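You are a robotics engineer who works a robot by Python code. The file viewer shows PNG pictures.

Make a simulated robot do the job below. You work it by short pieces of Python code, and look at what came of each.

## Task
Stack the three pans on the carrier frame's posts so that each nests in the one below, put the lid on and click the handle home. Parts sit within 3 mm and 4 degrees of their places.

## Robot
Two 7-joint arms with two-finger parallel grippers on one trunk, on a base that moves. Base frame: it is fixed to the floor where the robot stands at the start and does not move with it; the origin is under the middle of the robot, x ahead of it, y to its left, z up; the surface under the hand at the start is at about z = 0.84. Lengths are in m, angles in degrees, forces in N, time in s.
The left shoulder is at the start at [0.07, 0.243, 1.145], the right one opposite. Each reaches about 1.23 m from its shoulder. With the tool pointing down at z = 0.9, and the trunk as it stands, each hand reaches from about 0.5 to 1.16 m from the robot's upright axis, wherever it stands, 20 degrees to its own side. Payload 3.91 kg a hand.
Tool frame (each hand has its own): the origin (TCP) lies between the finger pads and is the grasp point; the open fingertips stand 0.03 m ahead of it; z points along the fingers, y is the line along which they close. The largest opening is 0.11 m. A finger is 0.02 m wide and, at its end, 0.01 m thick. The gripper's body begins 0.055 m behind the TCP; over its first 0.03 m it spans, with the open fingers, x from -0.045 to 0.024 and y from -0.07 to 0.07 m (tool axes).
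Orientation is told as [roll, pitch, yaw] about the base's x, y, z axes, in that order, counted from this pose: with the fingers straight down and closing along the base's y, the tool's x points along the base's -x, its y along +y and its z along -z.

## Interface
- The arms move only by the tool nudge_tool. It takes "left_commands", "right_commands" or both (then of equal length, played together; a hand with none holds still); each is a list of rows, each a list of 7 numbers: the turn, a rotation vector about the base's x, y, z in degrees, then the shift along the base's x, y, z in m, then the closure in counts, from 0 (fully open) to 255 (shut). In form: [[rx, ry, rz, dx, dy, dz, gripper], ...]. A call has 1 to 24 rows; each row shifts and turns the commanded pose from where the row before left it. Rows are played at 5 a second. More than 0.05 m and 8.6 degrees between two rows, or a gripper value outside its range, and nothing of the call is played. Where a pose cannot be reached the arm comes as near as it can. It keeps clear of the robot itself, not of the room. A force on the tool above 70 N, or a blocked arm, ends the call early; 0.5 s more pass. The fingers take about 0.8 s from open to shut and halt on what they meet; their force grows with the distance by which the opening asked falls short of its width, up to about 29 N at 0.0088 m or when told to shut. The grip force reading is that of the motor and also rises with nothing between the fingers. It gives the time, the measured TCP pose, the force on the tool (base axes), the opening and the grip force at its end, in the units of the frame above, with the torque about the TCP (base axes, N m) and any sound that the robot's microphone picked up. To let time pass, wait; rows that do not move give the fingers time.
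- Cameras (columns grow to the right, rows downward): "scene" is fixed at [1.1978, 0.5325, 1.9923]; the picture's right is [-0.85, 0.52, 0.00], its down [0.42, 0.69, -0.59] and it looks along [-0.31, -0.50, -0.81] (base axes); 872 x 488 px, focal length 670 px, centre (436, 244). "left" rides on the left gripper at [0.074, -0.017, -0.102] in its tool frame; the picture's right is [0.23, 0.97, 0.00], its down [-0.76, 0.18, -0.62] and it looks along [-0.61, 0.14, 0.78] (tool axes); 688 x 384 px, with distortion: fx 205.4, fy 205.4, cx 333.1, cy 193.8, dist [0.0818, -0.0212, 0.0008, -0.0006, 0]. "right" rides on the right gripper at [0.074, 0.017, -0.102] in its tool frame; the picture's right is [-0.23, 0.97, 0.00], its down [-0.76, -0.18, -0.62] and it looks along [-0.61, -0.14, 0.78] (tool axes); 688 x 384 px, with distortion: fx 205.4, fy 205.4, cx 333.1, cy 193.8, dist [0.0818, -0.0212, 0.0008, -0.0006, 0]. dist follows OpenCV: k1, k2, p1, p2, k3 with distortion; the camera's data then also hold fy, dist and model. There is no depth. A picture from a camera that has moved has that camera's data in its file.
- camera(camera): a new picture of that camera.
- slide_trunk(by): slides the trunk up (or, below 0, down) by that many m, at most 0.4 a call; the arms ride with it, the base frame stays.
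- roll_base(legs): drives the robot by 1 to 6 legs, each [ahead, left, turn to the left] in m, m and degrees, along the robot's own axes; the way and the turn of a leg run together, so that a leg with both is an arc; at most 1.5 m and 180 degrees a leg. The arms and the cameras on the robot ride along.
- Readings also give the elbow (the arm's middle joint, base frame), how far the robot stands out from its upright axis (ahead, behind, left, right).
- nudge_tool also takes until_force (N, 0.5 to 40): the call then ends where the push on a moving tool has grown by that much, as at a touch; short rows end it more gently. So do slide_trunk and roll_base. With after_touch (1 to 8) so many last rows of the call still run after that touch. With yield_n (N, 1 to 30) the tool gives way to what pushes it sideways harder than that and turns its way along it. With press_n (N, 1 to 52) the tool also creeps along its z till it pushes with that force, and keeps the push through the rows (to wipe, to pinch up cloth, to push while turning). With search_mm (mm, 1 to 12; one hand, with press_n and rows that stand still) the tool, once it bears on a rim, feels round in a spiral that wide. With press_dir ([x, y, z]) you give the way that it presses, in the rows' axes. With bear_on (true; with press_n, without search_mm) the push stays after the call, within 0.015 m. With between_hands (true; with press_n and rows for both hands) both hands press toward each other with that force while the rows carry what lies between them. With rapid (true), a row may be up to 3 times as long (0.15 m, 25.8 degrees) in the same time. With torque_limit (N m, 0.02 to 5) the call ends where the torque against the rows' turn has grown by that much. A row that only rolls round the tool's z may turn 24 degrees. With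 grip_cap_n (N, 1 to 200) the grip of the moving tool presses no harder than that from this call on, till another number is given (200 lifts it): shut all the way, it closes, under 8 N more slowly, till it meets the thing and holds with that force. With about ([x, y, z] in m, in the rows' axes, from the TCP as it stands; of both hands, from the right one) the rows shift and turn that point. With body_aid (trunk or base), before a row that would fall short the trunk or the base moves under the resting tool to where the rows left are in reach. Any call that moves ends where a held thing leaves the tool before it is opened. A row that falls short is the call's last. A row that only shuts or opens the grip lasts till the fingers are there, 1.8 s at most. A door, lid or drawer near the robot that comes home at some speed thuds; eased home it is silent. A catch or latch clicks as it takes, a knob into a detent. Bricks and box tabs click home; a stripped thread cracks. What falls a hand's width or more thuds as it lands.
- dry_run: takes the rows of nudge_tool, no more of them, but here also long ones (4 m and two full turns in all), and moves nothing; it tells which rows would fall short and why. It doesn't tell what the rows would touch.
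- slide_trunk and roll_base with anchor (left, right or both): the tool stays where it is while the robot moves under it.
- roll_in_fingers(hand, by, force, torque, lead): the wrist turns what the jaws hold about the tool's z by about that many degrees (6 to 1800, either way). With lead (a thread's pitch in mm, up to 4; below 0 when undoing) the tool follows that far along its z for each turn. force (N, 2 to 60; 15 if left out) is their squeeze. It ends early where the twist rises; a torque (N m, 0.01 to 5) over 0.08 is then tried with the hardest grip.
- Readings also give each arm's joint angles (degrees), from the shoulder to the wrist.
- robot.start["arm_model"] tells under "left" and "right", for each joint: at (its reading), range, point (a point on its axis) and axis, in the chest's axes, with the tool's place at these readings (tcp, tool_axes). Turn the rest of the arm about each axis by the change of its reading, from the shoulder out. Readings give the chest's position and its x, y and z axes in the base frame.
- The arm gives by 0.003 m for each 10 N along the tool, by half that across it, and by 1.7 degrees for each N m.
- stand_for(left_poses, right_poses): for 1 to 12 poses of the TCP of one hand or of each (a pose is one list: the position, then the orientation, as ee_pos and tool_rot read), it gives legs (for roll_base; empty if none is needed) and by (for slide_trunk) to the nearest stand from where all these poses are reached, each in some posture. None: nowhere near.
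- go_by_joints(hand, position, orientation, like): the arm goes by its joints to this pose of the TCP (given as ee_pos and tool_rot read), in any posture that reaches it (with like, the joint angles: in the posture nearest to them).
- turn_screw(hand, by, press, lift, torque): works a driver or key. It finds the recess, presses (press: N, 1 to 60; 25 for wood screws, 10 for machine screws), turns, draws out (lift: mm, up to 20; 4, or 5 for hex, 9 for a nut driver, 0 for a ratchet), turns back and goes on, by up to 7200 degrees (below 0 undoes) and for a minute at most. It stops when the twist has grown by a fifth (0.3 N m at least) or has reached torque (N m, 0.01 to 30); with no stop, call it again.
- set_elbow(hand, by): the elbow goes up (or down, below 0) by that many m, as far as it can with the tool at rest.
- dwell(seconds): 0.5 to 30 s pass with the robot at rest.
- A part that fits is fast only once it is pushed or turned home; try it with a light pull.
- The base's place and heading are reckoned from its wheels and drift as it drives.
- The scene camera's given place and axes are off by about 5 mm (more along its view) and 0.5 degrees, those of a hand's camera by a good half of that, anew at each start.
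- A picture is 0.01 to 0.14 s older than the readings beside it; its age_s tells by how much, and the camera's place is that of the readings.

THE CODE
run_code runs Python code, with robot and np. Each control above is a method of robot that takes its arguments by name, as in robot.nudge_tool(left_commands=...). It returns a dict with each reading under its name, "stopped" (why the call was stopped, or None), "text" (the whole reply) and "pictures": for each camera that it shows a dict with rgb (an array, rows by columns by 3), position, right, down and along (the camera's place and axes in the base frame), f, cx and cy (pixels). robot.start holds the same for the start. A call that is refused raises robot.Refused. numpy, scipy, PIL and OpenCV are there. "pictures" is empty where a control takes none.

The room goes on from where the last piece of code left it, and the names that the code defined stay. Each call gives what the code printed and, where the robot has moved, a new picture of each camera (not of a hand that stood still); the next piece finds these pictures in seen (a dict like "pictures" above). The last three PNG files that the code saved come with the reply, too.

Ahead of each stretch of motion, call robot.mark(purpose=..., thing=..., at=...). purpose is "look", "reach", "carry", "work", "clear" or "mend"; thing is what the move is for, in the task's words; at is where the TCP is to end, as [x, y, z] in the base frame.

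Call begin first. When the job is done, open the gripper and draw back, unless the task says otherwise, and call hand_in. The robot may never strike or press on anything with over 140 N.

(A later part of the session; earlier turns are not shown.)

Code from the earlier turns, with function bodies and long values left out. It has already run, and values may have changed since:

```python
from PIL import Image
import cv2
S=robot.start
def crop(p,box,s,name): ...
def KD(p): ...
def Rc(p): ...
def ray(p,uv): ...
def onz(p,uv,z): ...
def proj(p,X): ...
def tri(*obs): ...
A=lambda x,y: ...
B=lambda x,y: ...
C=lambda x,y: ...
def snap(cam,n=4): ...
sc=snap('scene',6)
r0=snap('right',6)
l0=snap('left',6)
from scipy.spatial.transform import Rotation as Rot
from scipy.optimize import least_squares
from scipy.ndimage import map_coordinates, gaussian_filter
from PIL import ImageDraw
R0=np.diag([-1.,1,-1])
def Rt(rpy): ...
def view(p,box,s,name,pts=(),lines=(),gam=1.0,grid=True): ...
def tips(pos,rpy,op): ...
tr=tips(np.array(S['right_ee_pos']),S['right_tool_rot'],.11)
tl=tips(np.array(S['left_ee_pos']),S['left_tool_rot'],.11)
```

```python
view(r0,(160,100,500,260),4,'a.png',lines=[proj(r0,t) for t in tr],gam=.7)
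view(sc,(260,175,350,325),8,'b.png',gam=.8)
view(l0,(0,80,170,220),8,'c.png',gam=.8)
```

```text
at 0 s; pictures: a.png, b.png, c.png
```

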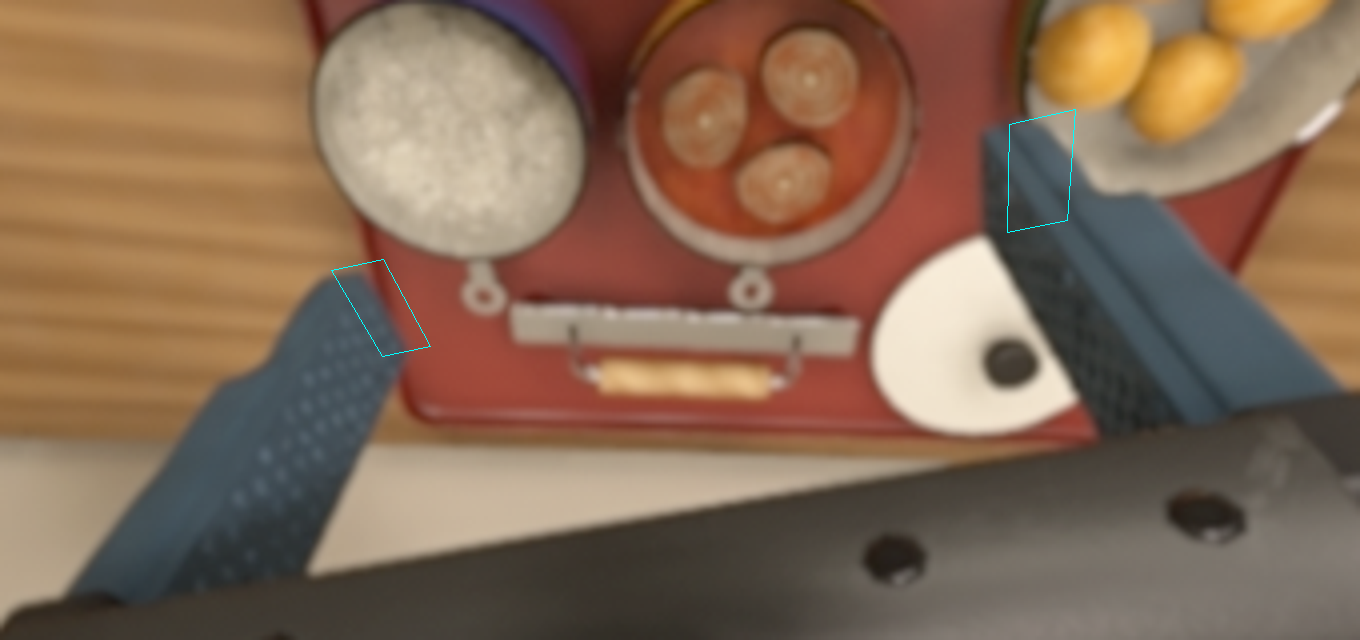

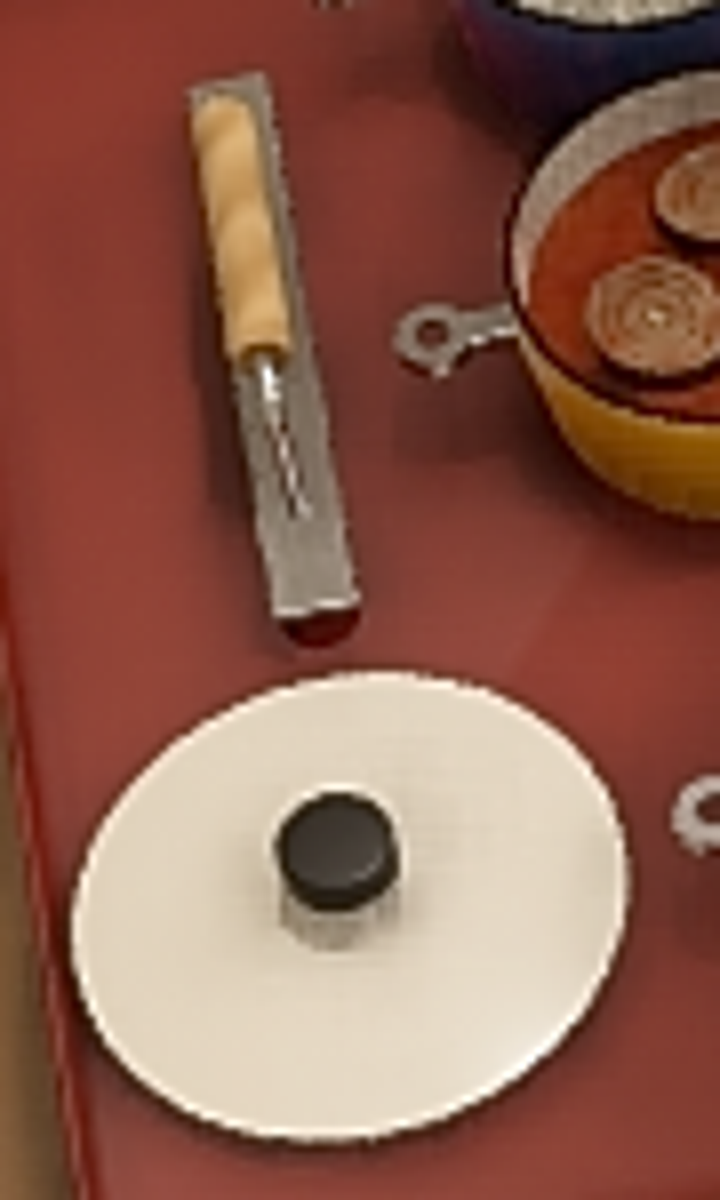

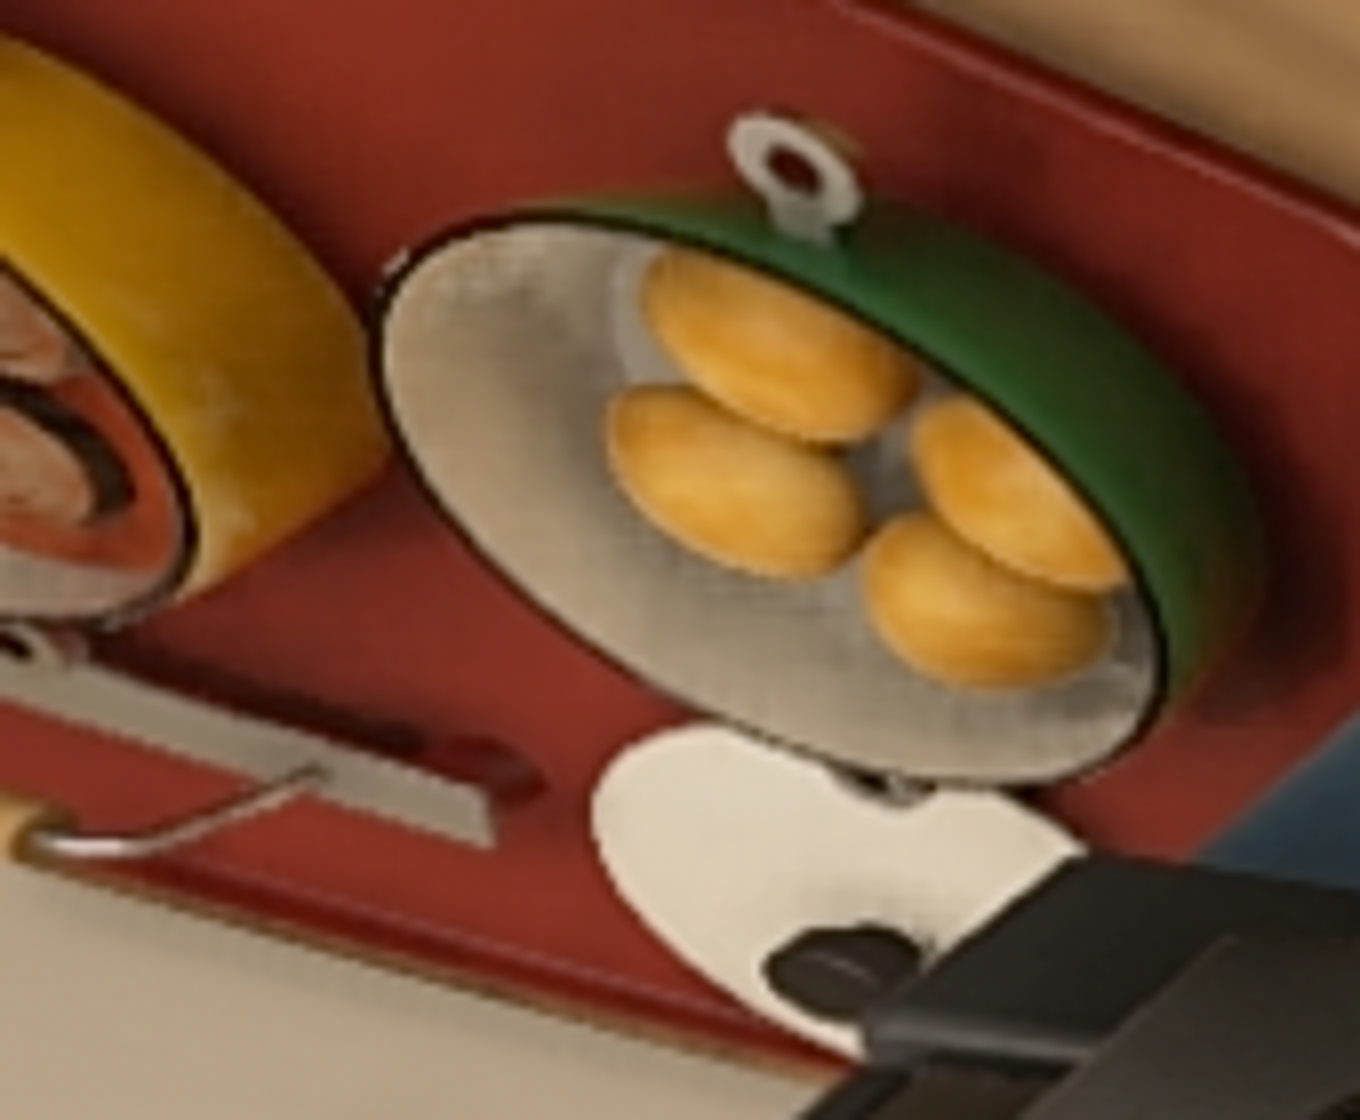

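```python
P={};PR={};OBS={}
def par(n,v,sig=None):
    P[n]=np.atleast_1d(np.array(v,float))
    if sig is not None: PR[n]=(P[n].copy(),np.array(sig,float))
par('scene',np.zeros(6),[.005,.005,.01,.009,.009,.009]);par('left',np.zeros(6),[.003,.003,.005,.005,.005,.005]);par('right',np.zeros(6),[.003,.003,.005,.005,.005,.005])
def cor(p,Q=None):
    Q=Q or P; e=Q[p['cam']]
    if '_R' not in p: p['_R']=Rc(p)
    R=p['_R']; q={k:v for k,v in p.items() if k!='_R'}
    q['position']=p['position']+R.T@e[:3]; R2=cv2.Rodrigues(np.ascontiguousarray(e[3:]))[0]@R
    q['right'],q['down'],q['along']=R2; return q
def solve(free=None,keys=None,show=True):
    free=free or list(P); keys=keys or list(OBS)
    sz=[len(P[n]) for n in free]; ix=np.cumsum([0]+sz)
    def un(x):
        Q=dict(P)
        for i,n in enumerate(free): Q[n]=x[ix[i]:ix[i+1]]
        return Q
    def f(x):
        Q=un(x)
        return np.concatenate([np.ravel(OBS[k](Q)) for k in keys]+[(Q[n]-PR[n][0])/PR[n][1] for n in free if n in PR])
    r=least_squares(f,np.concatenate([P[n] for n in free]),loss='soft_l1',f_scale=2,x_scale='jac',max_nfev=25)
    P.update(un(r.x)); sd=np.sqrt(np.diag(np.linalg.pinv(r.jac.T@r.jac)))
    if show:
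        for i,n in enumerate(free): print(n,P[n],'+-',sd[ix[i]:ix[i+1]])
        print({k:round(float(np.sqrt(np.mean(np.ravel(OBS[k](P))**2))),1) for k in keys})
def opt(name,p,fn,uv,sig=.4):
    uv=np.array(uv,float); OBS[name]=lambda Q:(proj(cor(p,Q),fn(Q))-uv)/sig
def circ(c,r,th,R=np.eye(3)): return np.array(c)[:3]+np.c_[r*np.cos(th),r*np.sin(th),0*th]@R.T
TH=np.linspace(0,2*np.pi,73)
def ocurve(name,p,fn,th,mode='dark',w=4,sig=.8,ok=None,ch=None,minc=8):
    # fn(Q,th)->3D points
    q=cor(p); u=proj(q,fn(P,th)); t=proj(q,fn(P,th+1e-3))-u; t/=np.linalg.norm(t,axis=1)[:,None]; n=np.c_[t[:,1],-t[:,0]]
    g=p['rgb'].astype(float); g=g.max(2) if ch is None else g@np.array(ch,float)
    s=np.arange(-w,w+.01,.1); keep=[];uv=[]
    for i in range(len(th)):
        xy=u[i]+s[:,None]*n[i]
        if xy.min()<1 or xy[:,0].max()>g.shape[1]-2 or xy[:,1].max()>g.shape[0]-2: continue
        if ok is not None and not ok(u[i]): continue
        v=map_coordinates(g,[xy[:,1],xy[:,0]],order=3,prefilter=False)
        if mode=='dark':
            d2=np.gradient(np.gradient(v,.1),.1); j=np.argmax(d2); c=d2[j]
        elif mode=='bright':
            d2=-np.gradient(np.gradient(v,.1),.1); j=np.argmax(d2); c=d2[j]
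        else:
            d=np.gradient(v,.1); d={'edge':np.abs(d),'up':d,'down':-d}[mode]; j=np.argmax(d); c=d[j]
        if 2<j<len(s)-3 and c>minc: keep.append(i);uv.append(xy[j])
    th=th[keep];uv=np.array(uv);n=n[keep]
    OBS[name]=lambda Q:((proj(cor(p,Q),fn(Q,th))-uv)*n).sum(1)/sig
    return uv
par('blue',[.852,-.468,.895,.055,-.256]);par('yel',[.884,-.34,.89,.06,-.26]);par('green',[.888,-.166,.888,.066,-.26])
par('L',.0825);par('lugd',.008,.01);par('frame',[.912,.12,.835,1.288]);par('ph',.17);par('ring',[.048,.003],[.01,.002])
def lug(Q,n,s): a=Q[n]; return np.array([a[0]+s*Q['L'][0]*np.cos(a[4]),a[1]+s*Q['L'][0]*np.sin(a[4]),a[2]-Q['lugd'][0]])
def post(Q,s,h): a=Q['frame']; return np.array([a[0]+s*Q['L'][0]*np.cos(a[3]),a[1]+s*Q['L'][0]*np.sin(a[3]),a[2]+h])
def U(box,s): return lambda x,y:(box[0]+x/s-.5,box[1]+y/s-.5)
a=U((290,132),10);b=U((335,228),10)
opt('sb',sc,lambda Q:[lug(Q,'blue',-1),lug(Q,'blue',1)],[a(856,244),a(122,392)],.25)
opt('sy',sc,lambda Q:[lug(Q,'yel',-1),lug(Q,'yel',1)],[a(1009,684),a(240,849)],.25)
opt('sg',sc,lambda Q:[lug(Q,'green',-1),lug(Q,'green',1)],[b(951,299),b(142,481)],.25)
opt('rb',r0,lambda Q:[lug(Q,'blue',-1),lug(Q,'blue',1)],[C(264,301),C(323,691)])
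opt('ry',r0,lambda Q:[lug(Q,'yel',-1),lug(Q,'yel',1)],[C(627,302),C(591,689)])
opt('rg',r0,lambda Q:[lug(Q,'green',-1)],[C(1143,161)])
opt('lg',l0,lambda Q:[lug(Q,'green',-1)],[U((0,80),8)(794,171)])
opt('sp',sc,lambda Q:[post(Q,-1,0),post(Q,1,0),post(Q,-1,Q['ph'][0]),post(Q,1,Q['ph'][0])],[B(317,411),B(471,908),B(322,96),B(500,634)],.7)
opt('lp',l0,lambda Q:[post(Q,1,0)],[U((160,100),4)(580,348)],.5)
opt('rp',r0,lambda Q:[post(Q,-1,0)],[U((540,0),8)(415,503)],1.5)
# fingertips
c=U((160,100),4)
opt('lt',l0,lambda Q:[tl[1][:2].mean(0),tl[0][:2].mean(0)],[c(363,161),c(983,290)],1.)
opt('rt',r0,lambda Q:[tr[1][:2].mean(0),tr[0][:2].mean(0)],[c(384,317),c(983,185)],1.)
a2=U((335,75),12);b2=U((570,235),10)
opt('st',sc,lambda Q:[tr[1][:2].mean(0),tr[0][2:4].mean(0),tl[1][:2].mean(0),tl[0][2:4].mean(0)],[a2(243,293),a2(598,742),b2(192,398),b2(708,978)],.7)
par('knob',[1.05,-.23,.88])
opt('sk',sc,lambda Q:Q['knob'],[U((260,175),8)(337,840)],.6);opt('rk',r0,lambda Q:Q['knob'],[c(1012,367)],.8);opt('lk',l0,lambda Q:Q['knob'],[U((0,80),8)(828,985)],1)
for i,(s_,r_) in enumerate([((617,666),(705,121)),((741,797),(810,80)),((520,823),(784,184))]):
    par('y%d'%i,[.88,-.34,.875]); opt('sy%d'%i,sc,lambda Q,i=i:Q['y%d'%i],[a(*s_)],.3); opt('ry%d'%i,r0,lambda Q,i=i:Q['y%d'%i],[c(*r_)])
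solve(show=False)
th=np.linspace(0,2*np.pi,36,endpoint=False)
def rim(n): return lambda Q,t:circ(Q[n],Q[n][3],t)
for it in range(2):
    pts={'s':[],'r':[],'l':[]}
    for n in('blue','yel','green'):
        pts['s']+=list(ocurve('rim s'+n,sc,rim(n),th,w=2.5,sig=.6))
        pts['r']+=list(ocurve('rim r'+n,r0,rim(n),th,w=3,ok=lambda u:not(400<u[0]<455 and u[1]>125),minc=3))
    for n in('yel','green'): pts['l']+=list(ocurve('rim l'+n,l0,rim(n),th,w=3))
    solve(show=it==1)
view(sc,(290,132,445,310),6,'a.png',pts=pts['s'],lines=[proj(cor(sc),rim(n)(P,TH)) for n in('blue','yel','green')])
view(r0,(220,20,530,200),4,'b.png',pts=pts['r'],lines=[proj(cor(r0),rim(n)(P,TH)) for n in('blue','yel','green')])
view(l0,(0,80,170,220),6,'c.png',pts=pts['l'],lines=[proj(cor(l0),rim(n)(P,TH)) for n in('yel','green')])
```

```text
code6:24: RuntimeWarning: invalid value encountered in sqrt
  P.update(un(r.x)); sd=np.sqrt(np.diag(np.linalg.pinv(r.jac.T@r.jac)))
Traceback (most recent call last):
  File "code6", line 87, in <module>
    solve(show=it==1)
    ~~~~~^^^^^^^^^^^^
  File "code6", line 23, in solve
    r=least_squares(f,np.concatenate([P[n] for n in free]),loss='soft_l1',f_scale=2,x_scale='jac',max_nfev=25)
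  File "code6", line 22, in f
    return np.concatenate([np.ravel(OBS[k](Q)) for k in keys]+[(Q[n]-PR[n][0])/PR[n][1] for n in free if n in PR])
                                    ~~~~~~^^^
  File "code6", line 50, in <lambda>
    OBS[name]=lambda Q:((proj(cor(p,Q),fn(Q,th))-uv)*n).sum(1)/sig
                         ~~~~~~~~~~~~~~~~~~~~~~~^~~
ValueError: operands could not be broadcast together with shapes (0,2) (0,)
at 0 s; pictures: none, as the robot has not moved
```

```python
print(P)
def solve(free=None,keys=None,show=True,iters=12):
    free=free or list(P); keys=keys or list(OBS)
    sz=[len(P[n]) for n in free]; ix=np.cumsum([0]+sz)
    def un(x):
        Q=dict(P)
        for i,n in enumerate(free): Q[n]=x[ix[i]:ix[i+1]].copy()
        return Q
    def f(x):
        Q=un(x)
        return np.concatenate([np.ravel(OBS[k](Q)) for k in keys]+[(Q[n]-PR[n][0])/PR[n][1] for n in free if n in PR])
    x=np.concatenate([P[n] for n in free])
    for it in range(iters):
        r=f(x)
        if it%3==0 or it<2: J=np.array([(f(x+1e-6*e)-r)/1e-6 for e in np.eye(len(x))]).T
        w=1/np.sqrt(1+(r/2)**2) if it<6 else 1/(1+(r/2.5)**2)
        H=J.T@(J*w[:,None])+np.eye(len(x))*100
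        x=x-np.linalg.solve(H,J.T@(w*r))
    P.update(un(x)); sd=np.sqrt(np.diag(np.linalg.inv(H)))
    if show:
        for i,n in enumerate(free): print(n,P[n],'+-',sd[ix[i]:ix[i+1]])
        print({k:round(float(np.sqrt(np.mean(np.ravel(OBS[k](P))**2))),1) for k in keys})
for k in [k for k in OBS if k.startswith('rim')]: del OBS[k]
for n in('scene','left','right'): P[n]=np.zeros(6)
par('blue',[.852,-.468,.895,.055,-.256]);par('yel',[.884,-.34,.89,.06,-.26]);par('green',[.888,-.166,.888,.066,-.26])
par('L',.0825);par('lugd',.008,.01);par('frame',[.912,.12,.835,1.288]);par('ph',.17)
solve()
```

```text
{'scene': array([ 0.0012, -0.0023, -0.0002, -0.0008,  0.0054,  0.0018]), 'left': array([ 0.0019,  0.003 ,  0.0061, -0.0011,  0.0026, -0.0032]), 'right': array([ 0.0048, -0.0013, -0.0008,  0.0016,  0.005 , -0.0059]), 'blue': array([   0.8525,   -0.4612,    0.893 , -470.3056,   -0.279 ]), 'yel': array([  0.8839,  -0.3334,   0.8889, 131.1164,  -0.2727]), 'green': array([   0.8881,   -0.1627,    0.8856, -234.2485,   -0.2802]), 'L': array([0.0831]), 'lugd': array([0.008]), 'frame': array([0.9103, 0.1205, 0.8399, 1.2925]), 'ph': array([0.1936]), 'ring': array([0.048, 0.003]), 'knob': array([ 1.0513, -0.2284,  0.8735]), 'y0': array([ 0.8742, -0.3581,  0.8829]), 'y1': array([ 0.868 , -0.312 ,  0.8828]), 'y2': array([ 0.9112, -0.3301,  0.8827])}
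scene [ 0.0012 -0.0023 -0.0002 -0.0008  0.0054  0.0017] +- [0.0033 0.0037 0.0028 0.0031 0.0026 0.0022]
left [ 0.0019  0.003   0.0061 -0.0012  0.0026 -0.0032] +- [0.0007 0.0008 0.0011 0.0037 0.0025 0.0027]
right [ 0.0048 -0.0013 -0.0008  0.0015  0.0051 -0.0059] +- [0.0008 0.0008 0.0011 0.0036 0.0037 0.0031]
blue [ 0.8524 -0.4612  0.893   0.055  -0.279 ] +- [0.001  0.0014 0.01   0.1    0.005 ]
yel [ 0.8839 -0.3334  0.8889  0.06   -0.2727] +- [0.0009 0.001  0.0099 0.1    0.0049]
green [ 0.8881 -0.1627  0.8856  0.066  -0.2802] +- [0.0009 0.001  0.0099 0.1    0.0056]
L [0.0831] +- [0.0003]
lugd [0.008] +- [0.0098]
frame [0.9103 0.1205 0.8399 1.2925] +- [0.0012 0.001  0.0022 0.007 ]
ph [0.1936] +- [0.003]
ring [0.048 0.003] +- [0.01  0.002]
knob [ 1.0513 -0.2284  0.8735] +- [0.0014 0.0015 0.0022]
y0 [ 0.8742 -0.3581  0.8829] +- [0.001  0.0011 0.0018]
y1 [ 0.868  -0.312   0.8828] +- [0.0009 0.001  0.0017]
y2 [ 0.9111 -0.3301  0.8827] +- [0.001  0.0011 0.0017]
{'sb': 0.4, 'sy': 0.5, 'sg': 0.2, 'rb': 0.7, 'ry': 0.3, 'rg': 0.1, 'lg': 0.2, 'sp': 0.3, 'lp': 0.3, 'rp': 0.6, 'lt': 0.4, 'rt': 0.8, 'st': 0.6, 'sk': 0.2, 'rk': 0.1, 'lk': 0.2, 'sy0': 0.3, 'ry0': 0.3, 'sy1': 0.1, 'ry1': 0.1, 'sy2': 0.0, 'ry2': 0.0}
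at 0 s; pictures: none, as the robot has not moved
```

```python
par('lid',[1.0513,-.2284,.848,.067])
ringf=lambda Q,t:circ(Q['frame'][:3]+[0,0,Q['ring'][1]],Q['ring'][0],t)
for it in range(2):
    pts={'s':[],'r':[],'l':[]}
    for n in('blue','yel','green'):
        pts['s']+=list(ocurve('rim s'+n,sc,rim(n),th,w=2.5,sig=.6))
        pts['r']+=list(ocurve('rim r'+n,r0,rim(n),th,w=3,ok=lambda u:not(400<u[0]<455 and u[1]>125),minc=3))
    for n in('yel','green'): pts['l']+=list(ocurve('rim l'+n,l0,rim(n),th,w=3))
    pts['s']+=list(ocurve('lid s',sc,rim('lid'),th,mode='edge',ch=[0,1,0],w=4))
    pts['r']+=list(ocurve('lid r',r0,rim('lid'),th,mode='edge',ch=[0,1,0],w=4,ok=lambda u:u[0]<402 or u[1]>204))
    pts['l']+=list(ocurve('lid l',l0,rim('lid'),th,mode='edge',ch=[0,1,0],w=4,ok=lambda u:u[0]<88 or (u[0]<103 and u[1]>190)))
    solve(show=it==1,iters=7)
view(sc,(260,132,505,450),4,'a.png',pts=pts['s'],lines=[proj(cor(sc),rim(n)(P,TH)) for n in('blue','yel','green','lid')]+[proj(cor(sc),ringf(P,TH))]+[proj(cor(sc),circ([P[n][0],P[n][1],.843],P[n][3],TH[:28])) for n in('blue','yel','green')])
view(r0,(220,20,530,220),4,'b.png',pts=pts['r'],lines=[proj(cor(r0),rim(n)(P,TH)) for n in('blue','yel','green')])
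view(l0,(0,80,340,220),4,'c.png',pts=pts['l'],lines=[proj(cor(l0),rim(n)(P,TH)) for n in('yel','green')]+[proj(cor(l0),ringf(P,TH))]+[proj(cor(l0),circ([P[n][0],P[n][1],.843],P[n][3],TH[5:45])) for n in('yel','green')])
```

```text
scene [-0.0005 -0.0021 -0.0016 -0.001   0.0041  0.002 ] +- [0.003  0.003  0.0026 0.0025 0.0023 0.0019]
left [ 0.002   0.003   0.0055 -0.0004  0.0032 -0.0037] +- [0.0006 0.0007 0.0011 0.003  0.0019 0.002 ]
right [ 0.0047 -0.0014  0.0004 -0.0003  0.0036 -0.0068] +- [0.0007 0.0007 0.0009 0.003  0.0029 0.0023]
blue [ 0.8531 -0.4598  0.8997  0.0549 -0.2781] +- [0.0008 0.0011 0.0015 0.0002 0.0048]
yel [ 0.8844 -0.3332  0.8949  0.0605 -0.2722] +- [0.0008 0.0008 0.0012 0.0002 0.0046]
green [ 0.8881 -0.1624  0.8907  0.0669 -0.2766] +- [0.0007 0.0007 0.0011 0.0002 0.0041]
L [0.0833] +- [0.0002]
lugd [0.0128] +- [0.0003]
frame [0.9104 0.1205 0.8401 1.2912] +- [0.0011 0.0009 0.0019 0.0069]
ph [0.1934] +- [0.0028]
ring [0.048 0.003] +- [0.01  0.002]
knob [ 1.0511 -0.2286  0.8737] +- [0.0014 0.0014 0.002 ]
y0 [ 0.874  -0.3577  0.8834] +- [0.0009 0.001  0.0016]
y1 [ 0.8678 -0.3118  0.8832] +- [0.0009 0.0009 0.0015]
y2 [ 0.9109 -0.3299  0.8829] +- [0.0009 0.001  0.0016]
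lid [ 1.0525 -0.2284  0.8473  0.0697] +- [0.001  0.001  0.0015 0.0003]
{'sb': 0.5, 'sy': 0.4, 'sg': 0.4, 'rb': 2.1, 'ry': 1.5, 'rg': 0.2, 'lg': 0.4, 'sp': 0.3, 'lp': 0.4, 'rp': 0.7, 'lt': 0.6, 'rt': 0.4, 'st': 0.5, 'sk': 0.2, 'rk': 0.5, 'lk': 0.1, 'sy0': 0.1, 'ry0': 0.1, 'sy1': 0.2, 'ry1': 0.2, 'sy2': 0.4, 'ry2': 0.5, 'rim sblue': 0.5, 'rim rblue': 0.4, 'rim syel': 0.4, 'rim ryel': 0.4, 'rim sgreen': 0.4, 'rim rgreen': 0.6, 'rim lyel': 0.6, 'rim lgreen': 0.4, 'lid s': 0.2, 'lid r': 0.3, 'lid l': 1.0}
at 0 s; pictures: a.png, b.png, c.png
```

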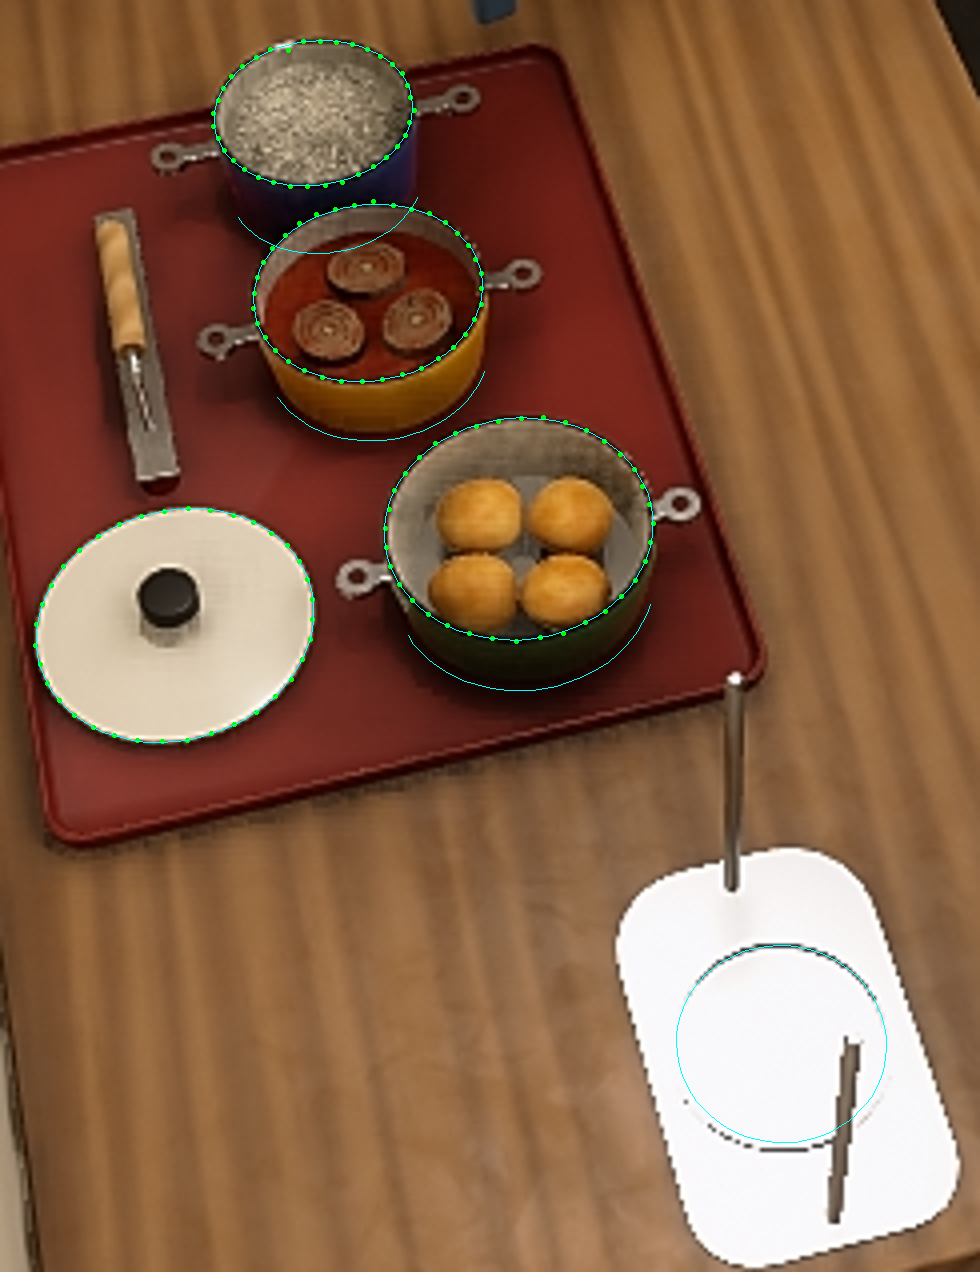

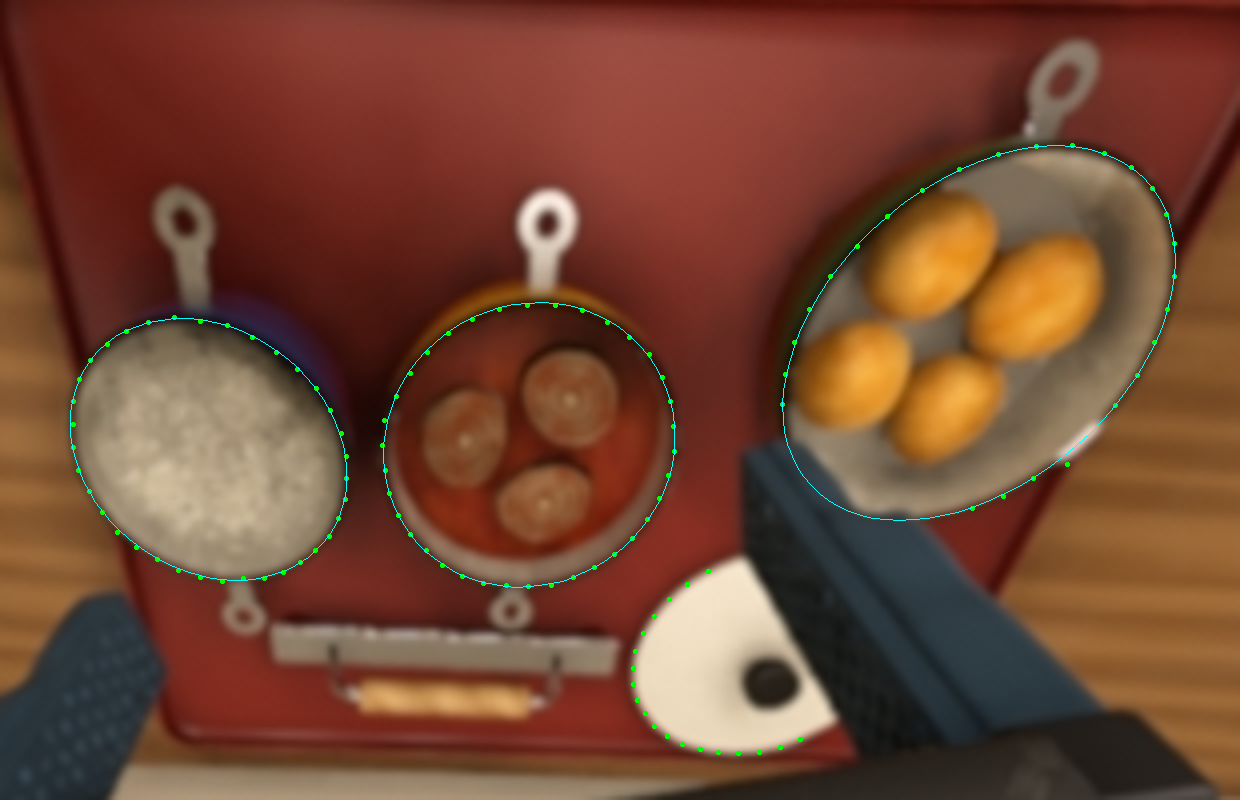

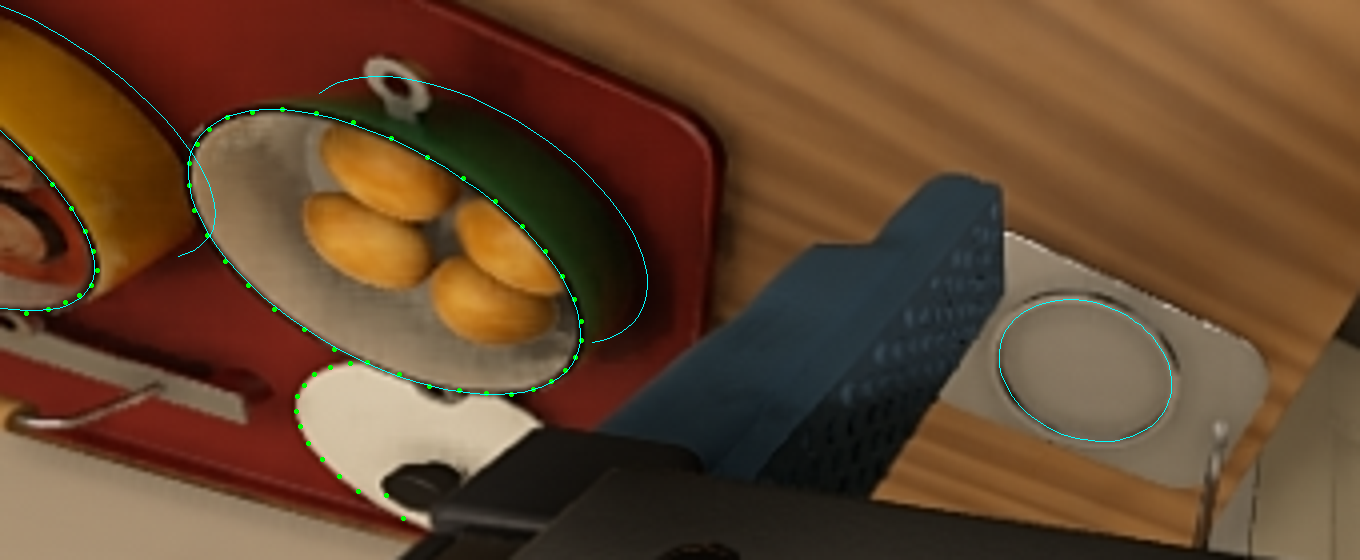

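```python
def cz(n,dz,dr,t=TH): return circ(P[n][:3]+[0,0,dz],P[n][3]+dr,t)
view(sc,(305,135,400,245),10,'a.png',lines=[proj(cor(sc),cz('yel',-.02,-.001,TH[32:66])),proj(cor(sc),cz('blue',-.02,-.001,TH[32:66])),proj(cor(sc),cz('yel',-.044,.001,TH[:34]-.3))],gam=.7)
view(l0,(0,60,170,220),6,'b.png',lines=[proj(cor(l0),cz('yel',-.044,.001)),proj(cor(l0),cz('green',-.04,.001)),proj(cor(l0),cz('yel',-.02,-.001))],gam=.7)
view(r0,(220,20,530,220),4,'c.png',lines=[proj(cor(r0),cz('yel',-.02,-.001)),proj(cor(r0),cz('green',-.04,.001)),proj(cor(r0),cz('blue',-.049,.001))],gam=.7)
```

```text
at 0 s; pictures: a.png, b.png, c.png
```

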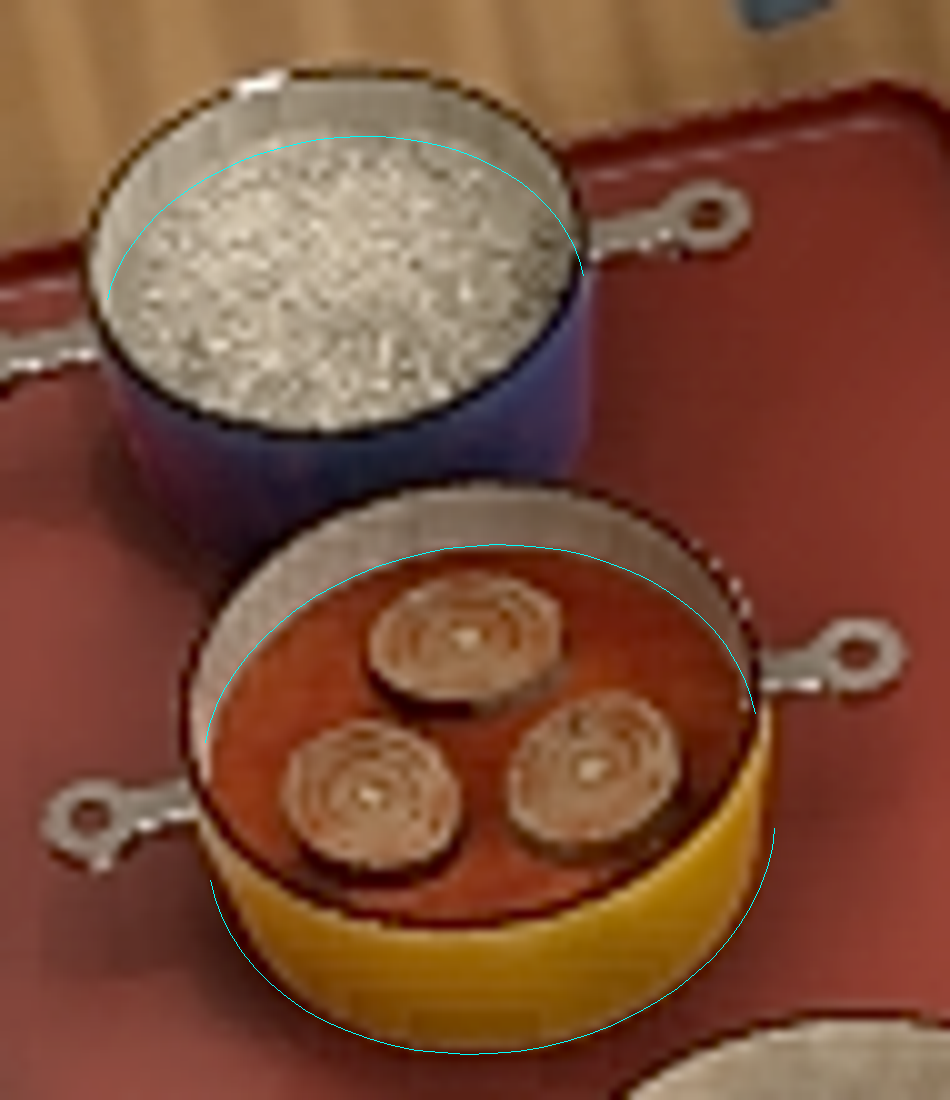

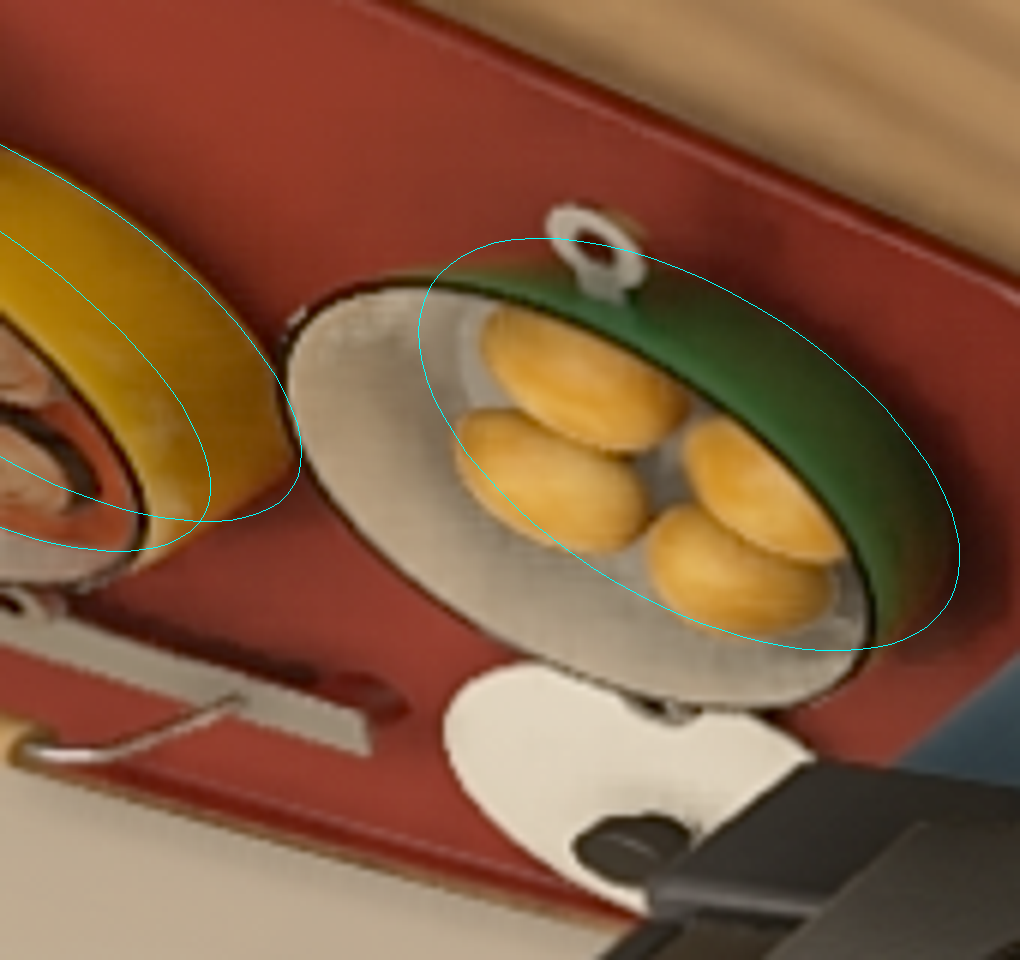

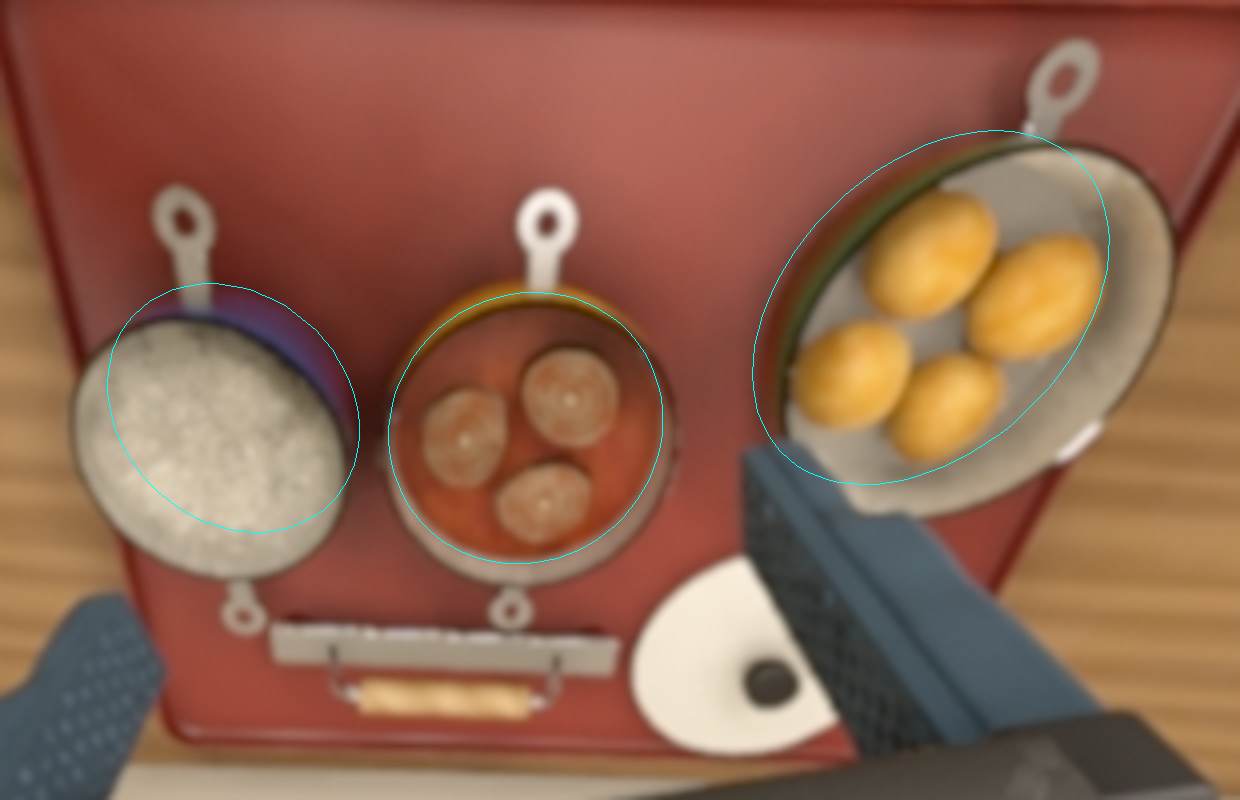

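```python
from scipy.spatial import ConvexHull
def hull(p,X):
    u=proj(cor(p),X); h=ConvexHull(u).vertices; return u[np.r_[h,h[0]]]
def cone(n,dr,zb=.839): return np.r_[cz(n,0,.001),cz(n,zb-P[n][2],dr)]
view(sc,(305,135,440,310),7,'a.png',lines=[hull(sc,cone(n,-.007)) for n in('blue','yel','green')],gam=.6)
view(l0,(0,60,170,220),7,'b.png',lines=[hull(l0,cone(n,-.007)) for n in('yel','green')],gam=.6)
view(r0,(220,20,530,220),4,'c.png',lines=[hull(r0,cone(n,-.007)) for n in('blue','yel','green')],gam=.6)
```

```text
at 0 s; pictures: a.png, b.png, c.png
```

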